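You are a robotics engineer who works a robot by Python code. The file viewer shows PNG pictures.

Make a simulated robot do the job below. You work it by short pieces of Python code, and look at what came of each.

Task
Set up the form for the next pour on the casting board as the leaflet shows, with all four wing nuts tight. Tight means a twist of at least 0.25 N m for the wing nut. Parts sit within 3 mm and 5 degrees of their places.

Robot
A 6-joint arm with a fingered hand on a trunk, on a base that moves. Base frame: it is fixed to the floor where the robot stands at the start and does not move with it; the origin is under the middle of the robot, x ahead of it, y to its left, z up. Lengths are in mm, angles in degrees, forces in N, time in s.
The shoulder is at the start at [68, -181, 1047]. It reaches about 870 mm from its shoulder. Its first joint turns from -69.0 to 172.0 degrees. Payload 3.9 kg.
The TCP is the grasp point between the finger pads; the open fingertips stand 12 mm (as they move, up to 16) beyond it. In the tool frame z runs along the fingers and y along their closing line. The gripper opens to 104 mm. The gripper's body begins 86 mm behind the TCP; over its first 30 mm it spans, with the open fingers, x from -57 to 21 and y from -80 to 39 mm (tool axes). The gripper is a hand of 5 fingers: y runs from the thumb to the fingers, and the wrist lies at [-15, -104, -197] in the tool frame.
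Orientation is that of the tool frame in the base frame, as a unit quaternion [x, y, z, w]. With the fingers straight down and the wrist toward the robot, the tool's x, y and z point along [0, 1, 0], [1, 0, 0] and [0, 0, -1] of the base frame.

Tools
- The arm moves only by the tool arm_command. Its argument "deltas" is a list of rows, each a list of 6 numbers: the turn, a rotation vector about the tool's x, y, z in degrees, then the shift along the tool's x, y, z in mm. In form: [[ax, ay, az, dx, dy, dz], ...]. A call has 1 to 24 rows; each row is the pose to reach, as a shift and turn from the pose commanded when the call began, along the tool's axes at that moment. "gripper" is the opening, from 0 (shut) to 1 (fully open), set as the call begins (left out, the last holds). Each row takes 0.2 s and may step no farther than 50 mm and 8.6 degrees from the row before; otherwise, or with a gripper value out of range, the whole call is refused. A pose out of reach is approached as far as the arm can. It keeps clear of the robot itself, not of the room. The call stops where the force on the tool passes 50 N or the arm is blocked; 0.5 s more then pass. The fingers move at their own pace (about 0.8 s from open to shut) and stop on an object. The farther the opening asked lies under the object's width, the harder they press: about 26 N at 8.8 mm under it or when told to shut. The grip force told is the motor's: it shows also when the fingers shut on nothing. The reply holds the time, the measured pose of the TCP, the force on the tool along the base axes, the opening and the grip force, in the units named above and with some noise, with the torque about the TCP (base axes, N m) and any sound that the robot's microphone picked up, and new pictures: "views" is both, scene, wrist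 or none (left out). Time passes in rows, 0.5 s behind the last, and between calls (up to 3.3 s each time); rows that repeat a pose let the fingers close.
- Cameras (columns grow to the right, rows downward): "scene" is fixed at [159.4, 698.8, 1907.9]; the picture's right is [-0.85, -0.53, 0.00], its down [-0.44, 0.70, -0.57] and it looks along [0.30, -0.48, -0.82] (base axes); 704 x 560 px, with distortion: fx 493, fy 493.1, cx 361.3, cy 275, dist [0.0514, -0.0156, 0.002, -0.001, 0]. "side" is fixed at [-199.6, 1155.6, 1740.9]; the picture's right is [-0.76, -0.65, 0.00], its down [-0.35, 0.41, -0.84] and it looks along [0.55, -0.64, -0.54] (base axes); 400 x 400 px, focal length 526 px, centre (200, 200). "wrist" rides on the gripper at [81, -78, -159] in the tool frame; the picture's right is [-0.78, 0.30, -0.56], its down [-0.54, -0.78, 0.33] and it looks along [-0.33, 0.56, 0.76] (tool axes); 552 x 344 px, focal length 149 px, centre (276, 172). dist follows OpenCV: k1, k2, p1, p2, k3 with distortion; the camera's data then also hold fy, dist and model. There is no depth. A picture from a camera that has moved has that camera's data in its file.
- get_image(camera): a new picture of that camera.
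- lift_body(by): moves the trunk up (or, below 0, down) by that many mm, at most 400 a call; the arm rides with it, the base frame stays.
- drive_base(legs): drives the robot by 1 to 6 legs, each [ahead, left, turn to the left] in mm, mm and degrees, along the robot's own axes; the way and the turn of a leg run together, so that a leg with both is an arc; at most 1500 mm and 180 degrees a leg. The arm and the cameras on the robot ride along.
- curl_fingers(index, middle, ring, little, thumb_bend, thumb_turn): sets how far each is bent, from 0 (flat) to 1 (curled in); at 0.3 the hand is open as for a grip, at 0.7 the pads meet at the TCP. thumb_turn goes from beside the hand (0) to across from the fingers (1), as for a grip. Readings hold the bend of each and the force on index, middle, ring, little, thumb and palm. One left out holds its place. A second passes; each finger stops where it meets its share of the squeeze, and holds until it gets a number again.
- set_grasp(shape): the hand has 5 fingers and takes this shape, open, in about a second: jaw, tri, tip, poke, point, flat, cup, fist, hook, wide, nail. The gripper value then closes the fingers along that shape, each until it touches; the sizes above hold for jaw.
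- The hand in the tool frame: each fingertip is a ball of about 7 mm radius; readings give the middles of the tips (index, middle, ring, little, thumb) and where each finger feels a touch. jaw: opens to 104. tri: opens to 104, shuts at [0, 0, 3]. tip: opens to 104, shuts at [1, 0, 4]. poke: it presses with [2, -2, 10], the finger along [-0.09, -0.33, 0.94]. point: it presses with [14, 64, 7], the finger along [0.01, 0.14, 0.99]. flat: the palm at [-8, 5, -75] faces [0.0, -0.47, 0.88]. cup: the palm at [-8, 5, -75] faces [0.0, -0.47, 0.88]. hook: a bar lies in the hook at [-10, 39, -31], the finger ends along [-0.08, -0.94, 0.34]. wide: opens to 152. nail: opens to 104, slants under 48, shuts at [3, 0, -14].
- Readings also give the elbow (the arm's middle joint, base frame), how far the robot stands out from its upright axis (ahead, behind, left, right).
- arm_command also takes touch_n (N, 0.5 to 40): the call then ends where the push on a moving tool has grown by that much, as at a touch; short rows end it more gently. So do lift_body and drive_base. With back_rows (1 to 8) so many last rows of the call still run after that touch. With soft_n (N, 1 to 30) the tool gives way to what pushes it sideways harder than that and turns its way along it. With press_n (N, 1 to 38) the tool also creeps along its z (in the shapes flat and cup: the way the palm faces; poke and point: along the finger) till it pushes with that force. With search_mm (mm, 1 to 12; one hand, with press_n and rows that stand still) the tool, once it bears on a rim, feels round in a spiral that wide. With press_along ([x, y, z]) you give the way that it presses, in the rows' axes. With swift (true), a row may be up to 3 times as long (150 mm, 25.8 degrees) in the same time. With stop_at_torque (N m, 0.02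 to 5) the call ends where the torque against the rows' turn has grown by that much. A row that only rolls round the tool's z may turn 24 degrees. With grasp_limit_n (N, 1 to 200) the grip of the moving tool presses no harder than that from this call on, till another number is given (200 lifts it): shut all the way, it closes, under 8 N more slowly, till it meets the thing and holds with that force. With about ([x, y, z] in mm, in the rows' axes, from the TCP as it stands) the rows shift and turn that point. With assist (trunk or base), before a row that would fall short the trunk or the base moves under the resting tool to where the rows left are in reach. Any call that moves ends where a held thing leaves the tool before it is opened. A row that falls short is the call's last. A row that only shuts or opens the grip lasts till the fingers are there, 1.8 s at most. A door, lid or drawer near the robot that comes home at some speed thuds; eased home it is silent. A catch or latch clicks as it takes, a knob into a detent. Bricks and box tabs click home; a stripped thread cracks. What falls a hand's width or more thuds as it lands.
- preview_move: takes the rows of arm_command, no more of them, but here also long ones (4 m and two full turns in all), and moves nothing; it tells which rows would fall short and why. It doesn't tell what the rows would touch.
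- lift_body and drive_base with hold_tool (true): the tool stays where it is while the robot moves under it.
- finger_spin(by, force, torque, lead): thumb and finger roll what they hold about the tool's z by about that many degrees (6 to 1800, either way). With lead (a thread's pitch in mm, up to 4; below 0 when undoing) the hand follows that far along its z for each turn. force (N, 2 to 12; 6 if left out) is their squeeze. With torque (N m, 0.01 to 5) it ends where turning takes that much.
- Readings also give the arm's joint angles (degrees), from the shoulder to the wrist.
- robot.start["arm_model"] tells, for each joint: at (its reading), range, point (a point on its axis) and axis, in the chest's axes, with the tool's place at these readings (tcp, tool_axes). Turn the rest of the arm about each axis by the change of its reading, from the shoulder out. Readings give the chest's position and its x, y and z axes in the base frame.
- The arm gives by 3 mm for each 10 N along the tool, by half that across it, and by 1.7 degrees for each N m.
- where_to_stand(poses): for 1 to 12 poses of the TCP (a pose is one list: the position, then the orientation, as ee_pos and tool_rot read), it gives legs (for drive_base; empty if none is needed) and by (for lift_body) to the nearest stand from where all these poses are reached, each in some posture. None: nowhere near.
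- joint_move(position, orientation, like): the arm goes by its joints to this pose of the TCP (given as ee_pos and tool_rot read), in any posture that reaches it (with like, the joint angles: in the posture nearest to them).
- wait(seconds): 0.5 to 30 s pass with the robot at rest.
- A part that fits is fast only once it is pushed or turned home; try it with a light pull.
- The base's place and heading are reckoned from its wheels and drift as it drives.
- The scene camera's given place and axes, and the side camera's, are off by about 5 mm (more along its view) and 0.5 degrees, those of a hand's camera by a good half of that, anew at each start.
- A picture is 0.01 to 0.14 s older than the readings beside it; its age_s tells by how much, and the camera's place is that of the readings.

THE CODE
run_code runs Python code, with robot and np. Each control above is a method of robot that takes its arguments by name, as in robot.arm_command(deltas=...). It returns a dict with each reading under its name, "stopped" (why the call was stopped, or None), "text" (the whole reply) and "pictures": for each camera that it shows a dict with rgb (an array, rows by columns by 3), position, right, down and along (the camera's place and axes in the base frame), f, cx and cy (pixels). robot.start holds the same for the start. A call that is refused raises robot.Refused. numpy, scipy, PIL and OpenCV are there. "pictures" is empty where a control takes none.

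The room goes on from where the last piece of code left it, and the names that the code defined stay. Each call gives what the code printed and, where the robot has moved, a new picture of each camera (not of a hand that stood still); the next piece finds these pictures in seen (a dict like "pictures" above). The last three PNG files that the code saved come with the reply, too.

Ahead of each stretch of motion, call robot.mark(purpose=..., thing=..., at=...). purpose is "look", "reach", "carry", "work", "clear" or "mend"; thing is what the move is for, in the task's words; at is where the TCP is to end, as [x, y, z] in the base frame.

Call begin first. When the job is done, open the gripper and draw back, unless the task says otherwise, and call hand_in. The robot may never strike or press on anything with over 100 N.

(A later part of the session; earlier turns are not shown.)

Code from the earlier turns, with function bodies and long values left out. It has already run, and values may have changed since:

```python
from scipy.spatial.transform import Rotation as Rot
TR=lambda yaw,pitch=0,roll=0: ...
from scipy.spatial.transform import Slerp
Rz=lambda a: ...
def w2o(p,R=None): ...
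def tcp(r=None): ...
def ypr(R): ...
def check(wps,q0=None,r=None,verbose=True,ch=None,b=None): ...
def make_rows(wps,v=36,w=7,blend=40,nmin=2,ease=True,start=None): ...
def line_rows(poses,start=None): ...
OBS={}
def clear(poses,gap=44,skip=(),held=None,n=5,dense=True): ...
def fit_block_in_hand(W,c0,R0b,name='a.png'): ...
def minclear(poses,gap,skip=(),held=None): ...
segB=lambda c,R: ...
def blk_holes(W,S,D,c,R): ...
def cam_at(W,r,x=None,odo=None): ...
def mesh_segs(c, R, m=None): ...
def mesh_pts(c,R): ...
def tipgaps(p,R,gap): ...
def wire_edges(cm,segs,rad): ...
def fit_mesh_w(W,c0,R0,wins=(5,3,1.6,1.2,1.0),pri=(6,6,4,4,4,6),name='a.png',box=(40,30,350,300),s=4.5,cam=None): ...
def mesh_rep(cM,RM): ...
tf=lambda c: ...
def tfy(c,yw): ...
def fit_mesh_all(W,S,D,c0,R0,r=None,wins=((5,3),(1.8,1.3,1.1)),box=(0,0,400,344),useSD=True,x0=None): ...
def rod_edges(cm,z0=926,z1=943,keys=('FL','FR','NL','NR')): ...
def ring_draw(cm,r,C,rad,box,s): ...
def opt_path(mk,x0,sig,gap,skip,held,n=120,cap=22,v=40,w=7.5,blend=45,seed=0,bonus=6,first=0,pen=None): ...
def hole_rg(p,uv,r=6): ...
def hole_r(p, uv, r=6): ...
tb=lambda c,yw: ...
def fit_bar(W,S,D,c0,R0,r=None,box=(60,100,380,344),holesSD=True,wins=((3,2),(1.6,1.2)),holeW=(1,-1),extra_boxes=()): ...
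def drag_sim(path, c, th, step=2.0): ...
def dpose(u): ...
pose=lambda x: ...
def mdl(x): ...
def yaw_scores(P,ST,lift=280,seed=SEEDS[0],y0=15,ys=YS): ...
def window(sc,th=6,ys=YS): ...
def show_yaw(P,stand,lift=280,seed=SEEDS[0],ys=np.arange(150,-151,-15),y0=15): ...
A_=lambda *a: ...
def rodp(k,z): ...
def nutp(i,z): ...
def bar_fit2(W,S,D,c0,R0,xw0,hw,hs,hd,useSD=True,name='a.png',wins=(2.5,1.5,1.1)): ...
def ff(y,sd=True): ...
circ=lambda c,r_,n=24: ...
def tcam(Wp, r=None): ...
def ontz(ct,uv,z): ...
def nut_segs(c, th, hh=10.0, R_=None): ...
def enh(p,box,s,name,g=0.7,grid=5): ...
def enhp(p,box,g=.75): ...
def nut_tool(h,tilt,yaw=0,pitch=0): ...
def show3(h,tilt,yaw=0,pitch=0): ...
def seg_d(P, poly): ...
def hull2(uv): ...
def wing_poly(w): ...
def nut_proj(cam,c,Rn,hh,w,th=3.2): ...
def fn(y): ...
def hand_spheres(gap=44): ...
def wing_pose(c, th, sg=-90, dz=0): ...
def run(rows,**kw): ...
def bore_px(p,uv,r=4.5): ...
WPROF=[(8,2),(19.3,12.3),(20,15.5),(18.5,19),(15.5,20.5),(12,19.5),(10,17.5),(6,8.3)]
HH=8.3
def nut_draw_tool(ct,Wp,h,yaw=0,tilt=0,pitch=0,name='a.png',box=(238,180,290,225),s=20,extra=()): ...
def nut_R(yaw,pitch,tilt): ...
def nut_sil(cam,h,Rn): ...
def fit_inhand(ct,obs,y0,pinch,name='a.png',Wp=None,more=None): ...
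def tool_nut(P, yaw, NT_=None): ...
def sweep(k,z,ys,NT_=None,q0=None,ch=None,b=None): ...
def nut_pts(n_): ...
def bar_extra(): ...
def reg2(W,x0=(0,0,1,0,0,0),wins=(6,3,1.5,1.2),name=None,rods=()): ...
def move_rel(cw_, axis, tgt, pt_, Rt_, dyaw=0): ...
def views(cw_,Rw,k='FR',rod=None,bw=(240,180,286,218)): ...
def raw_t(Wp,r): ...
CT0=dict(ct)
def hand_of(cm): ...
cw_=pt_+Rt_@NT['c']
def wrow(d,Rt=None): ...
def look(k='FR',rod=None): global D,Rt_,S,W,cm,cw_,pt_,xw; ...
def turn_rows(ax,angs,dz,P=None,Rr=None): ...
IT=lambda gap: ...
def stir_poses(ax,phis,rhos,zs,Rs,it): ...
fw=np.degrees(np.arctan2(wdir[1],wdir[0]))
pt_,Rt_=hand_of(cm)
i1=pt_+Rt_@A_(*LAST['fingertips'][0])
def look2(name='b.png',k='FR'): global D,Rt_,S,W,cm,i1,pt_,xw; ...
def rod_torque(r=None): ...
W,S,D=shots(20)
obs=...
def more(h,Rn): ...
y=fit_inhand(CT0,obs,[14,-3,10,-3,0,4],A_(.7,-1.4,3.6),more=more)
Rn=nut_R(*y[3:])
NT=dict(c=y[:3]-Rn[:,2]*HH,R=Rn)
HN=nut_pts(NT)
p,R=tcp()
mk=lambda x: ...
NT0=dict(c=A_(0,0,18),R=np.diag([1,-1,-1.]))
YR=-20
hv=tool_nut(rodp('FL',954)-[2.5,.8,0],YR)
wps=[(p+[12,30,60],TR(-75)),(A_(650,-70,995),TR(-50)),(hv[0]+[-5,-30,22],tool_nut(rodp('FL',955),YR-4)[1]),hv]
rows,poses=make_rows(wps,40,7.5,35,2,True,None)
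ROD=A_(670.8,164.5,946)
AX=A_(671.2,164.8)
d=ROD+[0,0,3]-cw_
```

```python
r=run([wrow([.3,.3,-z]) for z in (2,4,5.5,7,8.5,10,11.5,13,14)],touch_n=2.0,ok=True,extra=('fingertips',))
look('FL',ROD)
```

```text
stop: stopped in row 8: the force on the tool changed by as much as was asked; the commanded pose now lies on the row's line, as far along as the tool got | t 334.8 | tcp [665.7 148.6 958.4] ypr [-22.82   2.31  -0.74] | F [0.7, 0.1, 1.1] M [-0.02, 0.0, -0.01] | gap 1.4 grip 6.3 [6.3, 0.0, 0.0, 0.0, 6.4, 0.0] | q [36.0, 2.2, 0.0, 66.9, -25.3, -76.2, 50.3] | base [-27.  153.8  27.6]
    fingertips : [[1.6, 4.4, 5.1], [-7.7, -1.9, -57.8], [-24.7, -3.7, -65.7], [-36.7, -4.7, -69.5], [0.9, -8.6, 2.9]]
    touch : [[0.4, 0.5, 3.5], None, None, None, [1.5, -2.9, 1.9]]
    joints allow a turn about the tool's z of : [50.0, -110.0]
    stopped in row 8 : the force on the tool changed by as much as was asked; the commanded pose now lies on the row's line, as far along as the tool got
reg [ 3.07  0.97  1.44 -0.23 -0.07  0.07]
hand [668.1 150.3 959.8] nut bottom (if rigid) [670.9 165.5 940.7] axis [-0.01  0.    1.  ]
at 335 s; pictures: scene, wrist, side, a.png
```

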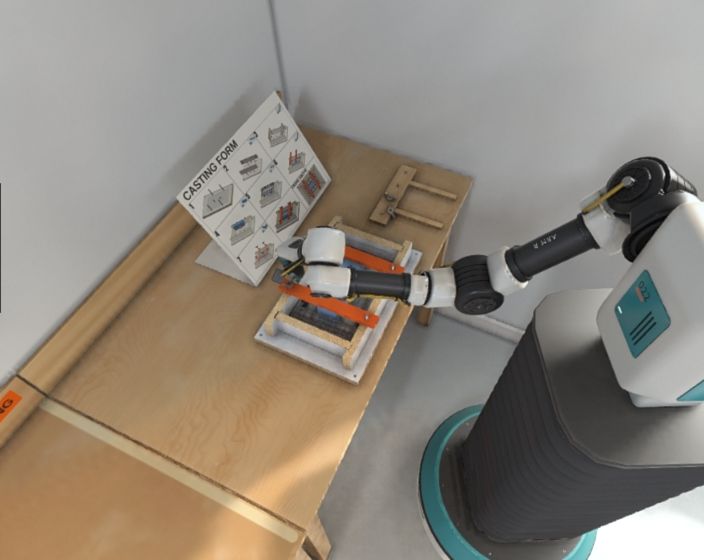

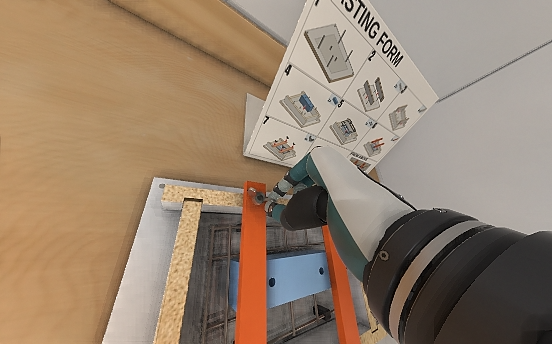

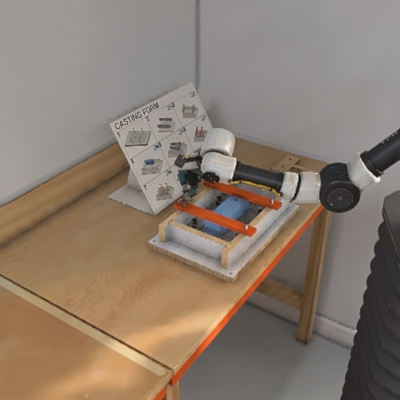

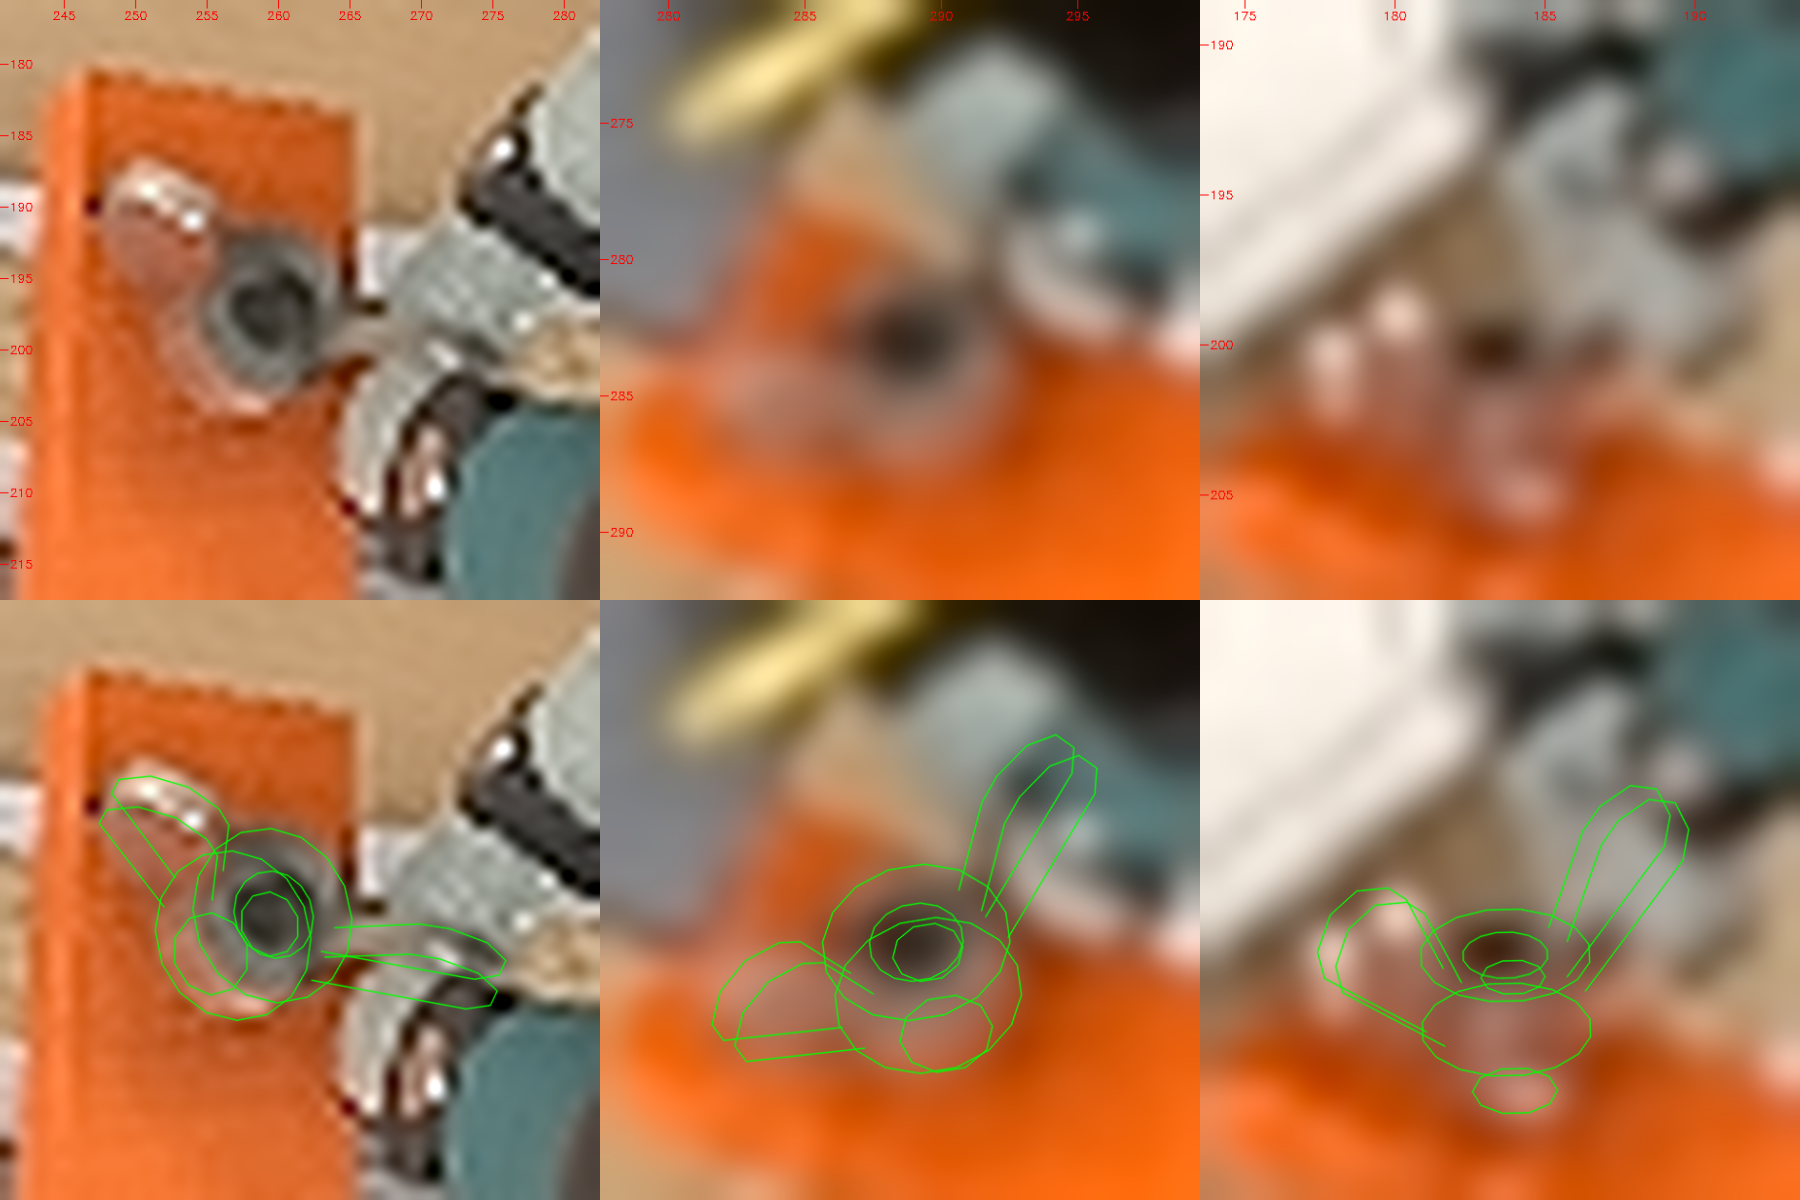

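```python
it=A_(.4,30.6,3.8)
def ang_of(P): return np.degrees(np.arctan2(P[1]-AX[1],P[0]-AX[0]))
def start_nut(yaw_to,turn=200):
    global fw,ST_
    wdir=-(Rt_@NT['R'][:,0]); fw=np.degrees(np.arctan2(wdir[1],wdir[0])); i0=pt_+Rt_@it; f0=fw+(ang_of(i0)-fw)%360; r0=np.hypot(*(i0[:2]-AX)); zi=cw_[2]+15.3
    phis=np.r_[f0-5,fw+48,fw+25,fw-np.arange(0,turn-31+1,28.)]; n=len(phis)
    rhos=np.r_[(r0+17)/2+2,19,17.6,np.full(n-3,17.6)]; zs=np.r_[(i0[2]+zi)/2,zi,zi-np.linspace(0,.7,n-2)]
    sl=Slerp([0,1],Rot.from_matrix([Rt_,TR(yaw_to)])); Rs=[sl((k+1)/n).as_matrix() for k in range(n)]
    poses=[(pt_,Rt_)]*2+stir_poses(AX,phis,rhos,zs,Rs,it); check([tcp()]+poses); clear(poses,46,('rodFL','rodFR','rodNL','rodNR'),n=3); print('wing at release',fw)
    ST_=dict(phi=phis[-1],z=zs[-1],pose=poses[-1],yaw=yaw_to)
    return run(line_rows(poses,(pt_,Rt_)),gripper=0.45,touch_n=13,extra=('fingertips',))
def spin(turn,yaw_to,step=42,dry=False,**kw):
    global ST_
    n=int(np.ceil(turn/step)); t=np.arange(1,n+1)/n; phis=ST_['phi']-turn*t; zs=np.maximum(ST_['z']-turn*t/360*1.25,949.6)
    poses=stir_poses(AX,phis,[17.7]*n,zs,[TR(ST_['yaw']+(yaw_to-ST_['yaw'])*u) for u in t],it); check([tcp()]+poses); clear(poses,46,('rodFL','rodFR','rodNL','rodNR'),n=3)
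    if dry: return
    rows=line_rows(poses,ST_['pose']); ST_=dict(phi=phis[-1],z=zs[-1],pose=poses[-1],yaw=yaw_to)
    return run(rows,extra=('fingertips',),**kw)
robot.mark(purpose='work',thing='wing nut 3 on the far left rod',at=w2o(rodp('FL',952)).tolist())
r=start_nut(10)
look2(); views(A_(*AX,940),Rz(ang_of(i1)-32),'FL',rod=ROD)
spin(1000,50,dry=True)
```

```text
check: joint margin 25, self 19 mm, room 95 mm, |q6| 73 end q [ 32.   4.  77.  -6. -73.  16.]
  clear: [('bar1', 14, [0, 30, 4]), ('wF', 25, [0, 30, 4]), ('blue', 27, [0, -30, 3])]
wing at release -110.0895836198967
stop: None | t 340.0 | tcp [638.2 175.9 958.4] ypr [9.94 0.46 0.34] | F [-3.1, -0.3, 0.7] M [-0.01, -0.01, 0.0] | gap 45.7 grip 0.1 [2.5, 0.0, 0.0, 0.1, 0.1, 0.0] | q [30.8, 4.0, 0.0, 79.2, -6.4, -74.5, 16.4] | base [-27.  153.9  27.6]
    fingertips : [[0.8, 29.2, 4.5], [-8.9, -4.2, -46.8], [-24.5, -6.5, -56.1], [-35.8, -8.9, -62.0], [0.2, -30.7, 3.0]]
    touch : [[-3.4, 38.3, -3.5], None, None, None, None]
    joints allow a turn about the tool's z of : [90.0, -90.0]
reg [ 4.39  2.56 -1.12 -0.38  0.88  0.18]
hand [642.5 177.9 958.3] index [671.  183.8 953.3] rho 19.0 phi 91.0
  check: joint margin 27, self 38 mm, room 94 mm, |q6| 72 end q [ 31.  18.  80.  32. -77. -25.]
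  clear: [('bar1', 11, [0, 30, 4]), ('wF', 21, [0, 30, 4]), ('blue', 25, [0, -30, 3])]
at 340 s; pictures: scene, wrist, side, a.png
```

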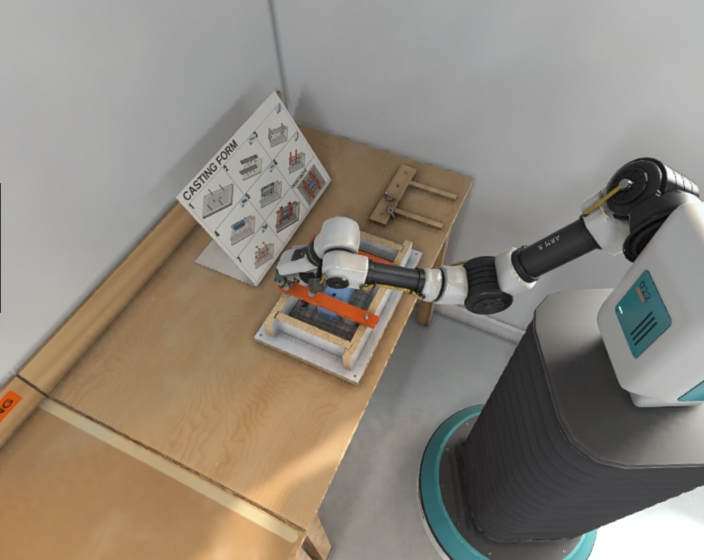

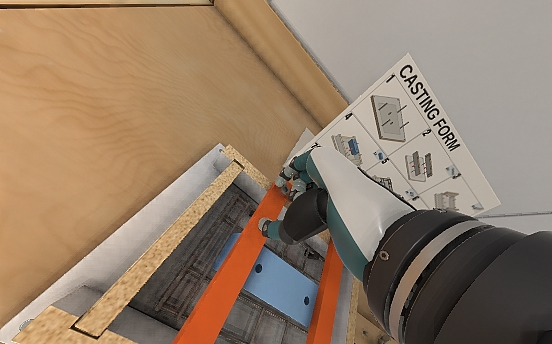

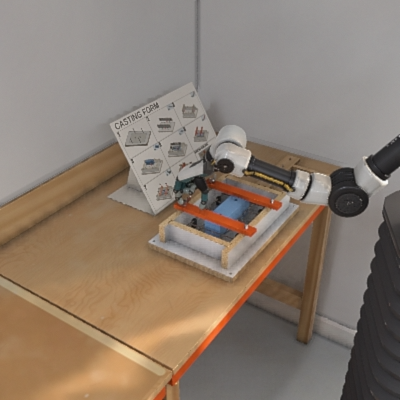

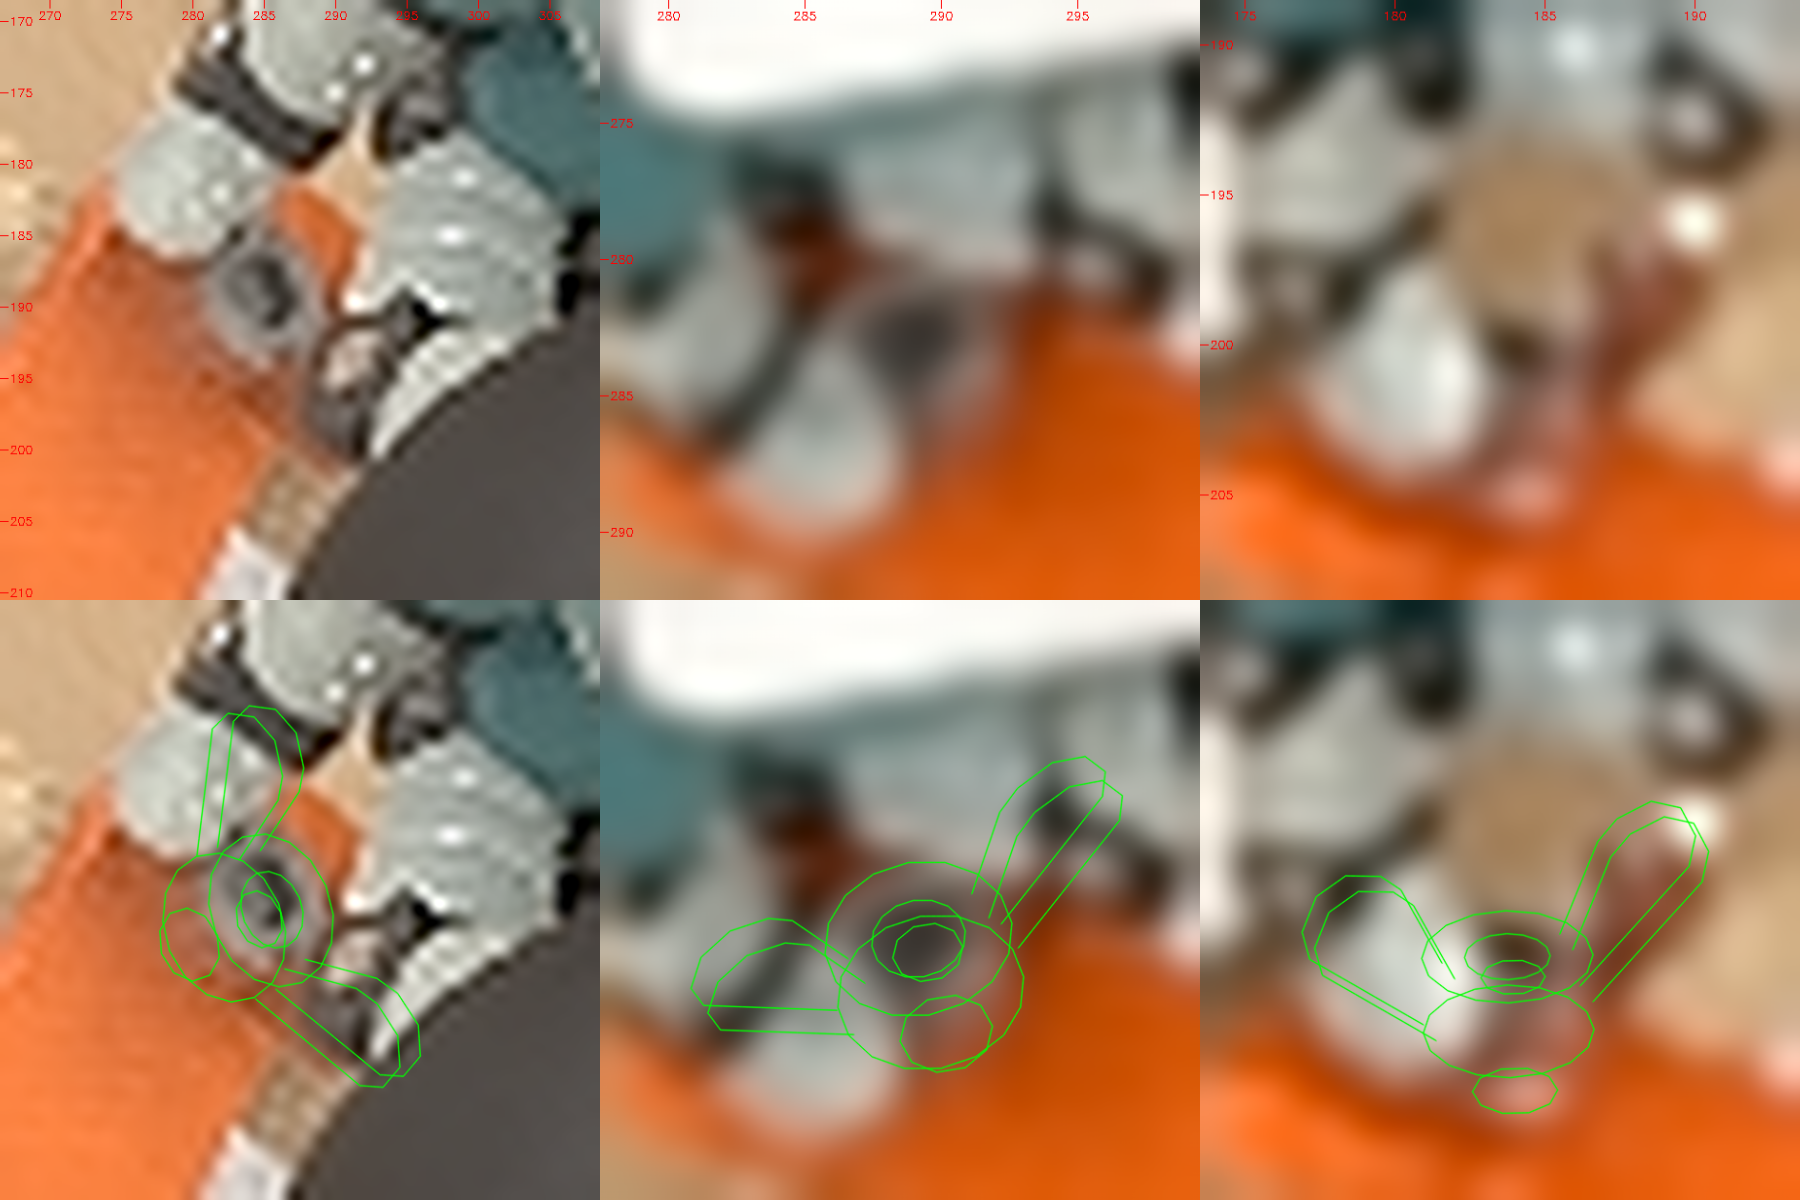

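```python
ST_['z']+=.8
r=spin(1000,50)
look2(); views(A_(*AX,936.5),Rz(ang_of(i1)-32),'FL',rod=ROD); print(ST_['phi']%360)
```

```text
check: joint margin 27, self 38 mm, room 94 mm, |q6| 72 end q [ 31.  18.  80.  32. -78. -25.]
  clear: [('bar1', 11, [0, 30, 4]), ('wF', 22, [0, 30, 4]), ('blue', 26, [0, -30, 3])]
stop: None | t 345.8 | tcp [629.4 142.7 955.5] ypr [50.02  0.22  0.07] | F [-0.9, -2.0, 0.8] M [0.07, -0.06, -0.01] | gap 43.2 grip 0.0 [2.6, 0.0, 0.1, 0.0, 0.0, 0.0] | q [30.0, 17.8, 0.0, 81.9, 31.8, -78.5, -23.7] | base [-27.1 153.7  27.6]
    fingertips : [[-0.2, 24.2, 3.1], [-9.7, -3.9, -48.5], [-24.5, -6.5, -56.1], [-35.8, -8.9, -62.0], [0.2, -30.7, 3.0]]
    touch : [[1.6, 34.9, -1.7], None, None, None, None]
    joints allow a turn about the tool's z of : [140.0, -60.0]
reg [ 3.    1.44  0.4  -0.15  0.52 -0.  ]
hand [633.  145.1 957.2] index [648.6 163.5 954. ] rho 22.6 phi -177.0
161.91041638010324
at 346 s; pictures: scene, wrist, side, a.png
```

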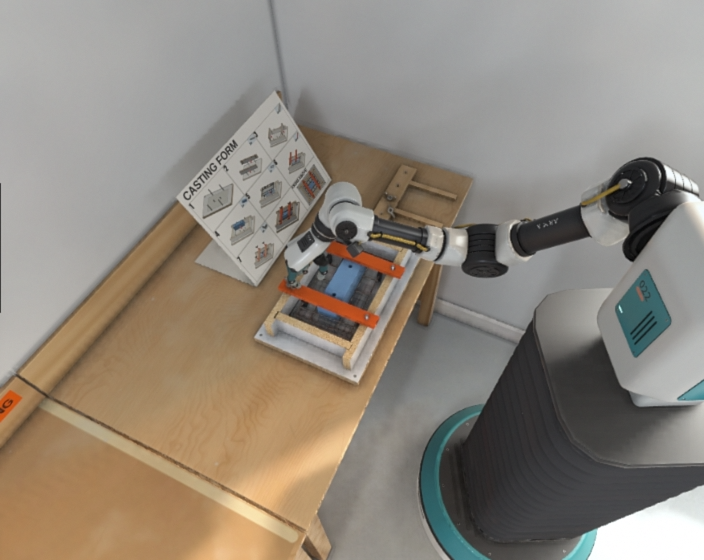

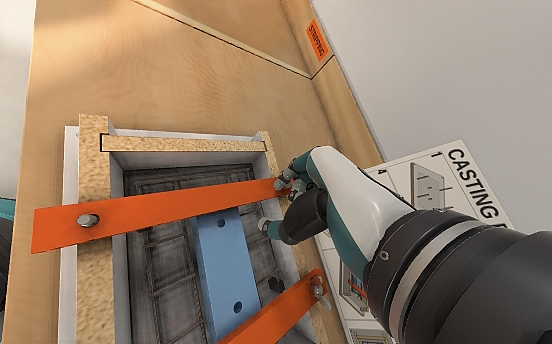

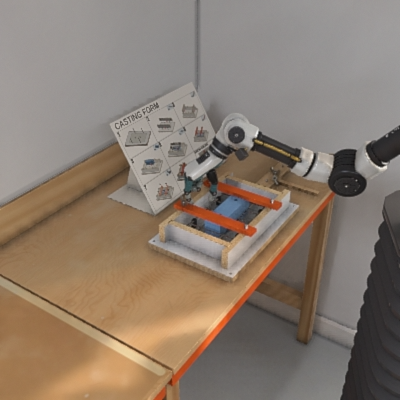

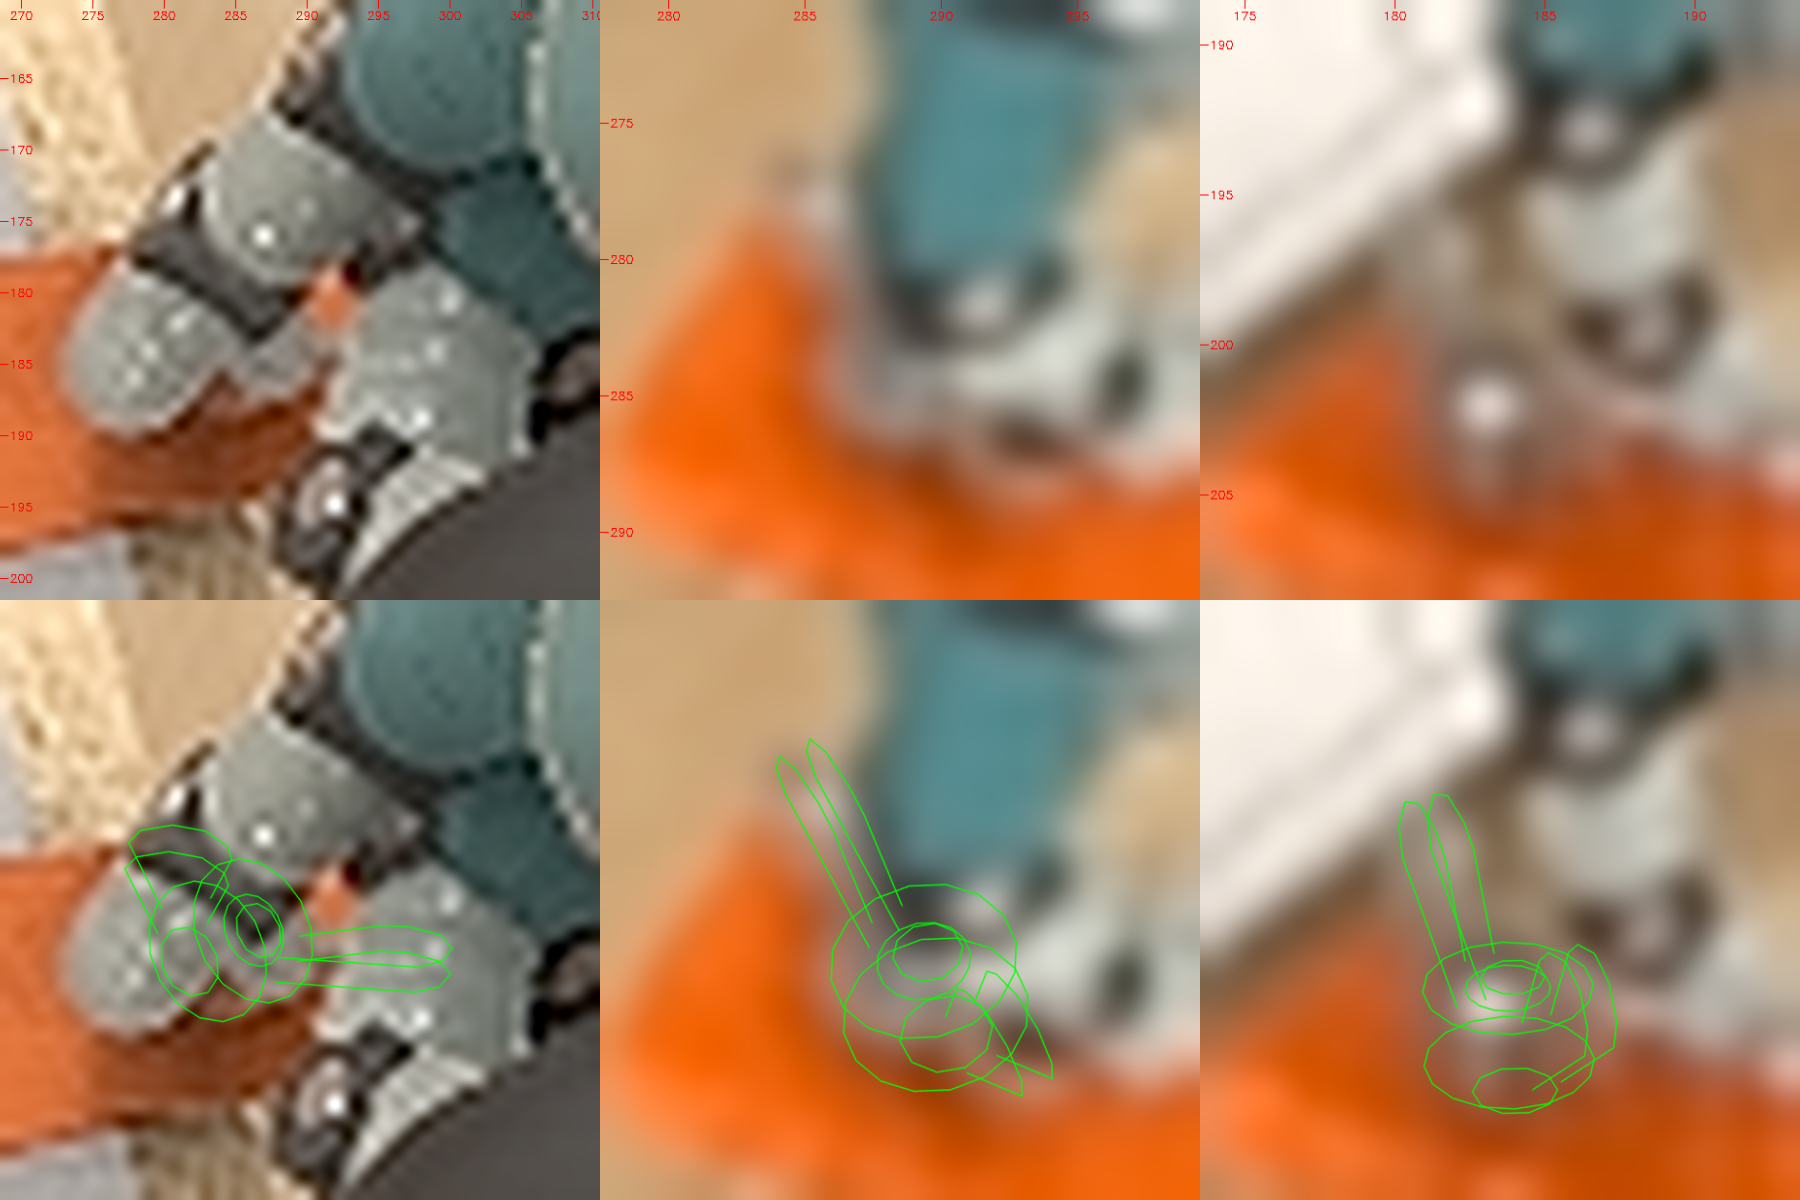

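```python
ST_['z']-=.7
r=spin(600,64,step=30,touch_n=9,ok=True)
look2(); views(A_(*AX,934),Rz(ang_of(i1)-32),'FL',rod=ROD)
```

```text
check: joint margin 36, self 83 mm, room 101 mm, |q6| 75 end q [ 40.  22.  64.  44. -79. -45.]
  clear: [('bar1', 9, [0, 30, 4]), ('wF', 19, [0, 30, 4]), ('blue', 31, [0, -30, 3])]
stop: stopped in row 18: the force on the tool changed by as much as was asked; the commanded pose now lies on the row's line, as far along as the tool got | t 353.0 | tcp [665.2 148.5 951. ] ypr [62.51  1.12 -0.38] | F [-1.1, 2.0, 0.8] M [0.0, -0.02, 0.06] | gap 48.8 grip 0.1 [3.2, 0.0, 0.0, 0.0, 0.0, 0.0] | q [41.8, 18.9, 0.0, 62.1, 40.8, -78.0, -43.1] | base [-26.8 153.8  27.6]
    fingertips : [[-2.0, 33.5, 3.8], [-9.7, -3.9, -48.5], [-24.5, -6.5, -56.1], [-35.8, -8.9, -62.0], [-0.3, -31.8, 3.3]]
    touch : [[-5.0, 29.2, 3.9], None, None, None, None]
    joints allow a turn about the tool's z of : [130.0, -20.0]
    stopped in row 18 : the force on the tool changed by as much as was asked; the commanded pose now lies on the row's line, as far along as the tool got
reg [ 2.09  0.85  1.68 -0.06 -0.21  0.17]
hand [667.6 149.2 952.7] index [684.7 178.1 949.2] rho 18.9 phi 45.0
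at 353 s; pictures: scene, wrist, side, a.png
```

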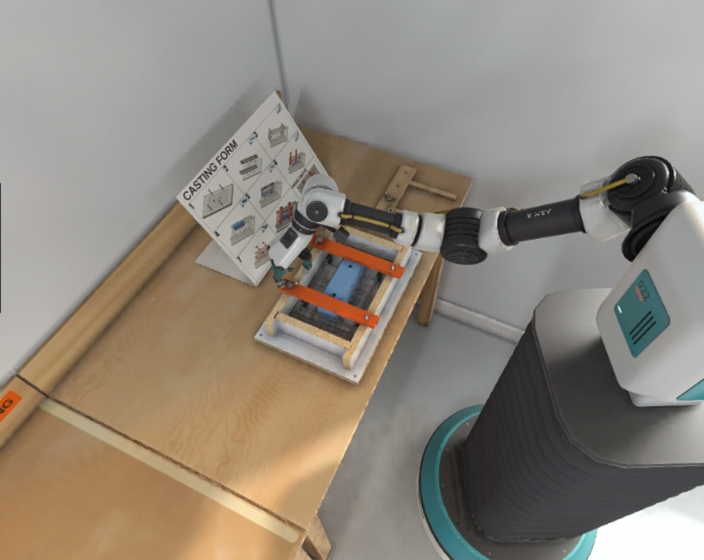

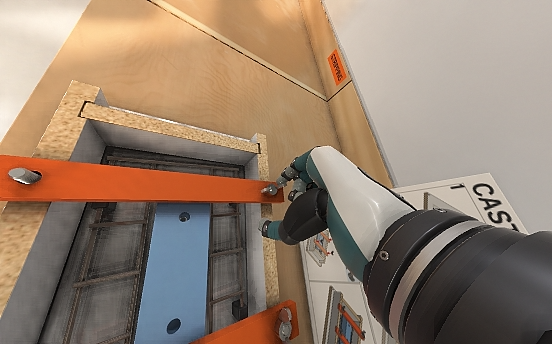

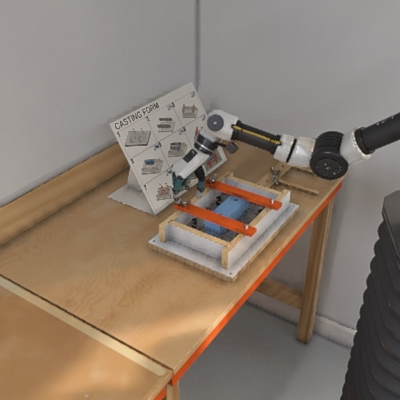

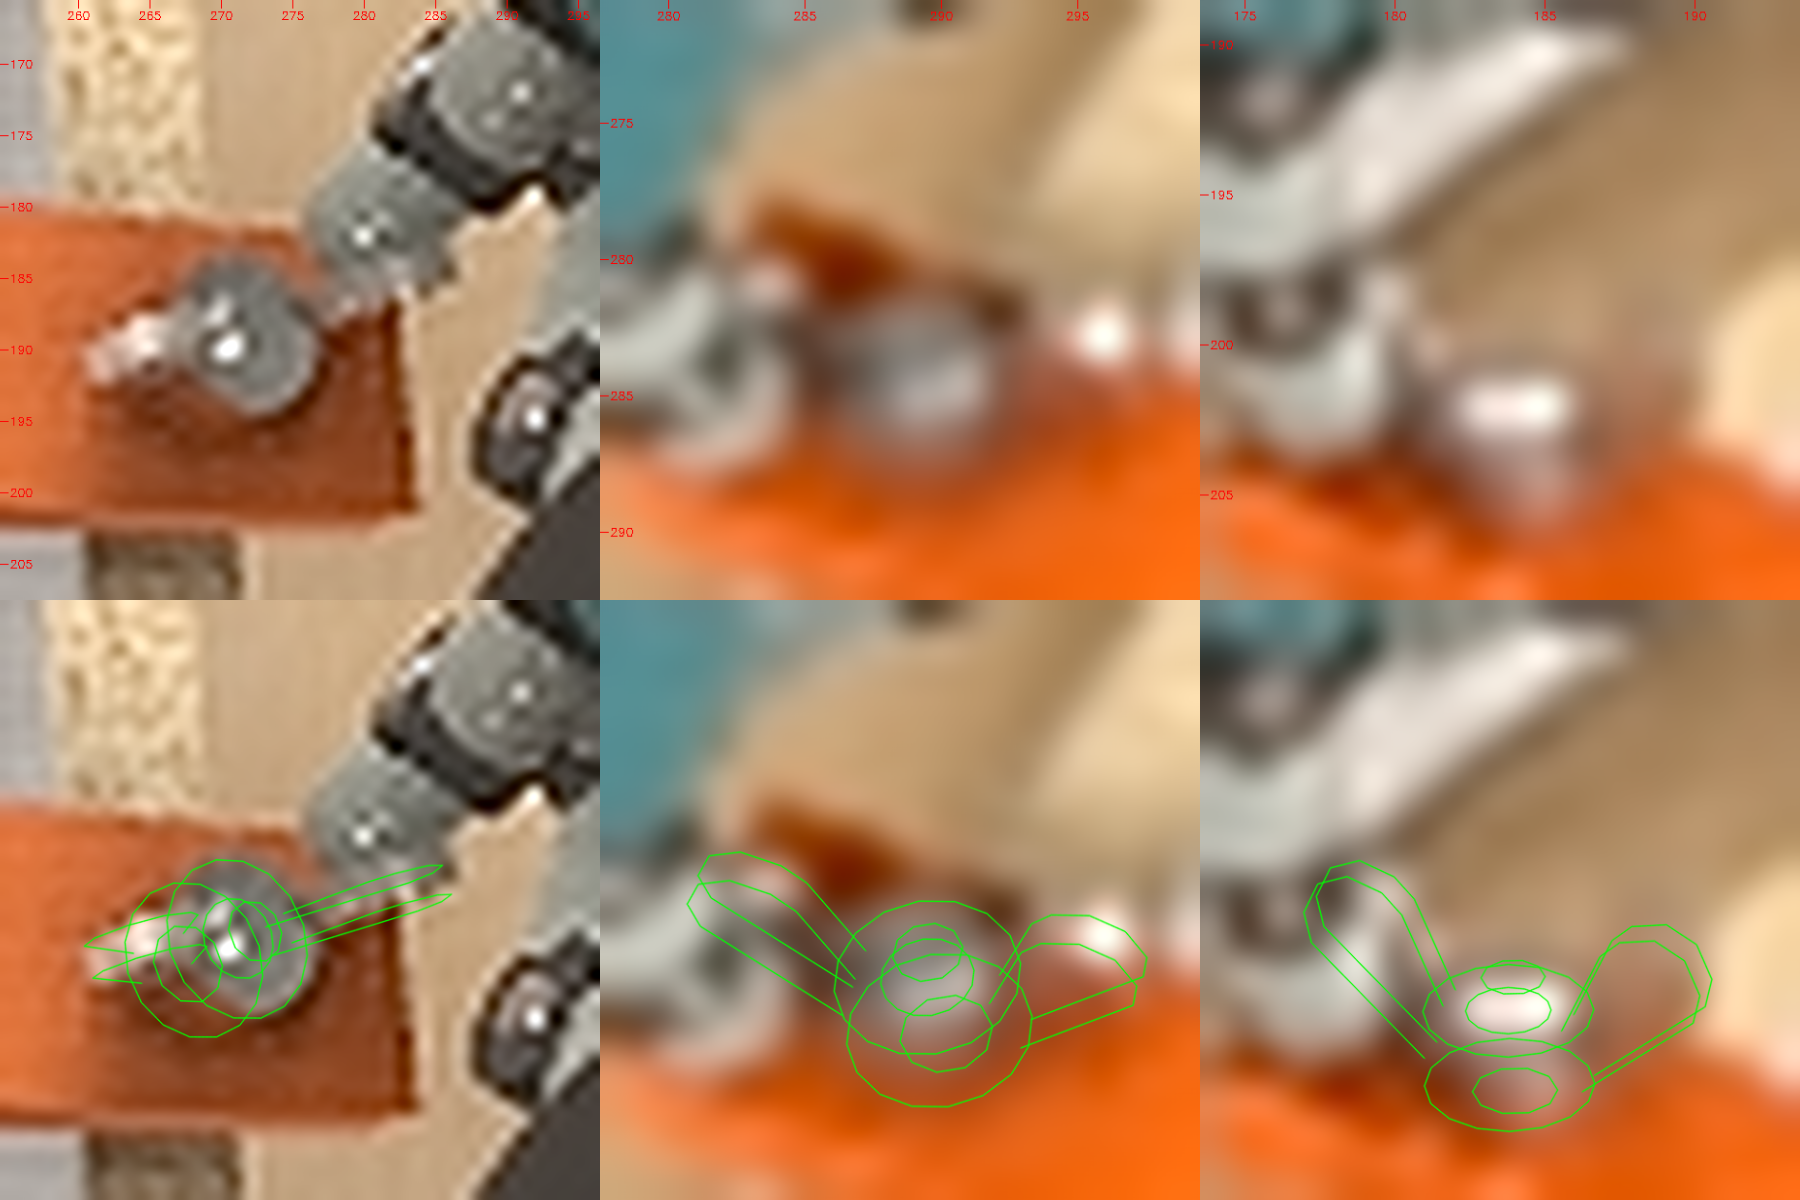

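```python
import inspect
look2()
c=A_(AX[0],AX[1],933.3)
views(c,Rz(13),'FL',rod=ROD)
print(ypr(Rt_), tcp()[0], ypr(tcp()[1]))
print(WPROF)
```

```text
reg [ 2.09  0.81  1.7  -0.04 -0.21  0.17]
hand [667.6 149.1 952.8] index [684.7 178.1 949.3] rho 18.9 phi 45.0
[62.75  0.89 -0.55] [665.25 148.52 951.  ] [62.51  1.12 -0.38]
[(8, 2), (19.3, 12.3), (20, 15.5), (18.5, 19), (15.5, 20.5), (12, 19.5), (10, 17.5), (6, 8.3)]
at 353 s; pictures: a.png
```

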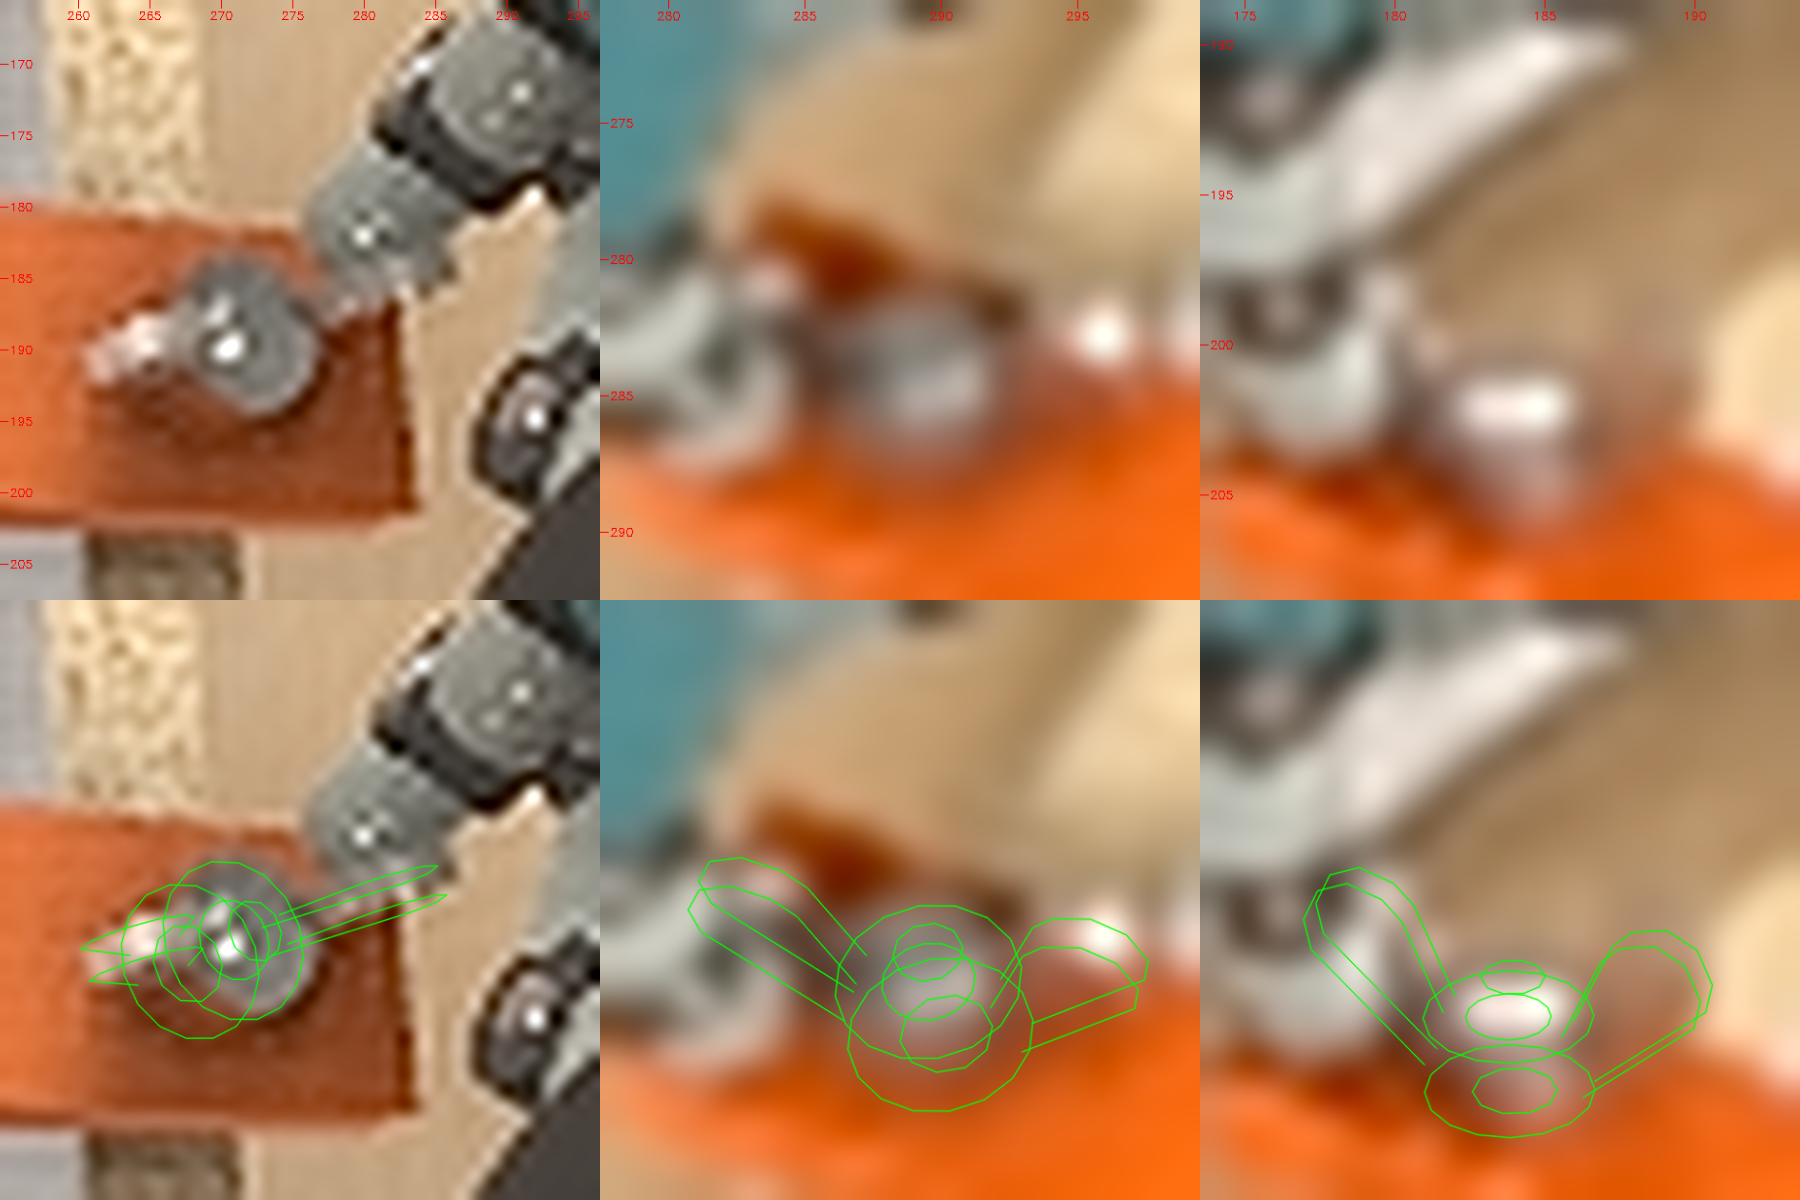

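```python
tgt=A_(AX[0],AX[1],952.5); d_=tgt-pt_
p0,R0=tcp()
check([(p0,R0)]+[(p0+d_,Rz(-a_)@R0) for a_ in range(0,106,15)])
clear([(tgt,Rz(-a_)@Rt_) for a_ in range(0,106,15)],21,('rodFL',),n=4)
robot.mark(purpose='work',thing='wing nut on the far-left rod',at=w2o(tgt).tolist())
run([wrow(d_*.6),wrow(d_)])
look2()
print(tgt-pt_)
```

```text
check: joint margin 22, self 51 mm, room 94 mm, |q6| 69 end q [ 44.  -1.  49. -36. -80.  73.]
  clear: [('bar1', 8, [0, 18, 4]), ('wF', 18, [0, 18, 4]), ('mesh', 44, [0, -18, 3]), ('eL', 49, [0, 18, 4])]
stop: None | t 354.7 | tcp [669.1 163.5 951.9] ypr [62.29  0.96 -0.17] | F [-0.2, -0.2, 0.3] M [0.0, -0.01, 0.02] | gap 46.6 grip 0.0 [0.1, 0.0, 0.1, 0.0, 0.0, 0.0] | q [43.6, 16.9, 0.0, 59.6, 38.4, -77.0, -43.1] | base [-27.  153.8  27.6]
    joints allow a turn about the tool's z of : [130.0, -20.0]
reg [ 2.76  0.65  1.56 -0.09 -0.11  0.08]
hand [671.  164.7 952.1] index [684.1 191.2 949.4] rho 29.4 phi 64.0
[0.16 0.1  0.38]
at 355 s; pictures: scene, wrist, side
```

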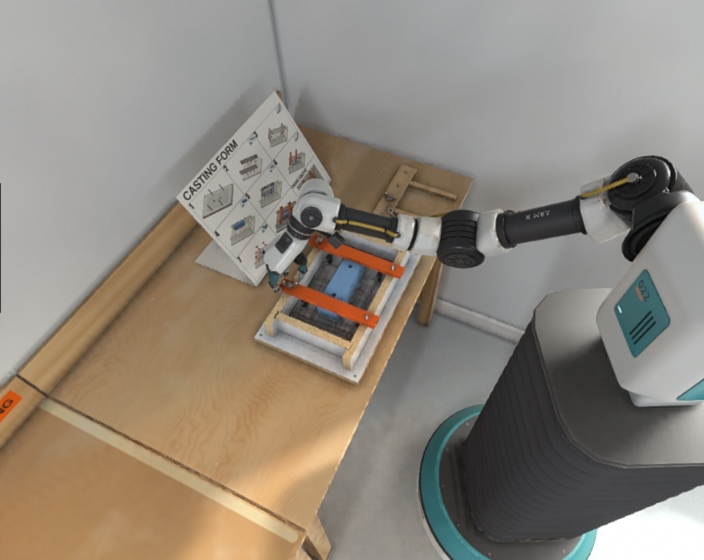

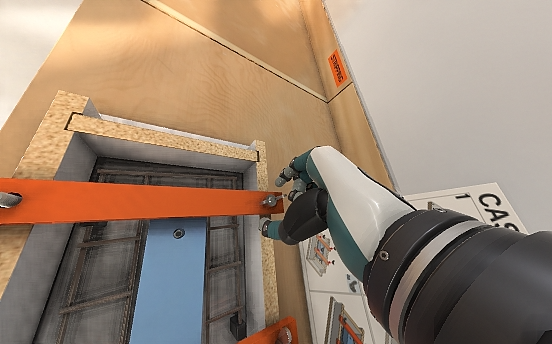

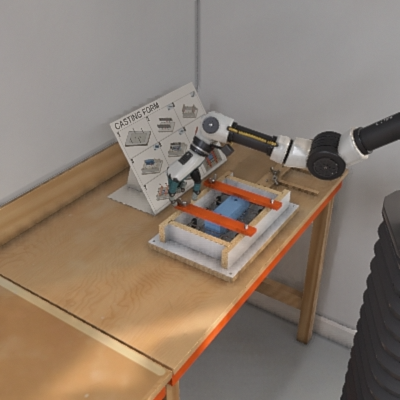

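```python
angs=np.r_[1,4,10,17,23,28+np.arange(0,13)*3.5]
rows,poses=turn_rows(AX,angs,np.zeros(len(angs)))
print(angs[-1],len(rows))
r=run(rows+[rows[-1]],gripper=0.2,stop_at_torque=0.36,ok=True,extra=('fingertips','touch','mean force'))
look2(); print('torque',rod_torque(), ypr(Rt_))
views(A_(AX[0],AX[1],933.3),Rz(0),'FL',rod=ROD)
```

```text
70.0 18
stop: None | t 359.3 | tcp [668.5 165.8 950.6] ypr [-7.14  1.3  -0.65] | F [-0.1, 5.8, 0.5] M [0.04, -0.02, 0.24] | gap 19.2 grip 1.7 [11.3, 0.0, 0.0, 0.1, 5.3, 0.1] | q [35.6, 3.1, 0.0, 67.6, -17.4, -71.1, 34.8] | base [-27.  153.8  27.6]
    fingertips : [[2.6, 15.1, 4.0], [-9.2, -3.9, -51.2], [-25.1, -7.1, -58.4], [-36.6, -8.3, -64.0], [-5.8, -17.2, 1.8]]
    touch : [[-2.4, 14.3, 3.9], None, None, None, [1.3, -17.5, -0.1]]
    joints allow a turn about the tool's z of : [60.0, -90.0]
reg [ 1.95  1.23  5.25 -0.46  0.29  0.11]
hand [671.4 167.6 958.3] index [686.8 168.4 954.5] rho 16.0 phi 13.0
torque 0.23949960589887673 [-6.96  0.63 -0.56]
at 359 s; pictures: scene, wrist, side, a.png
```

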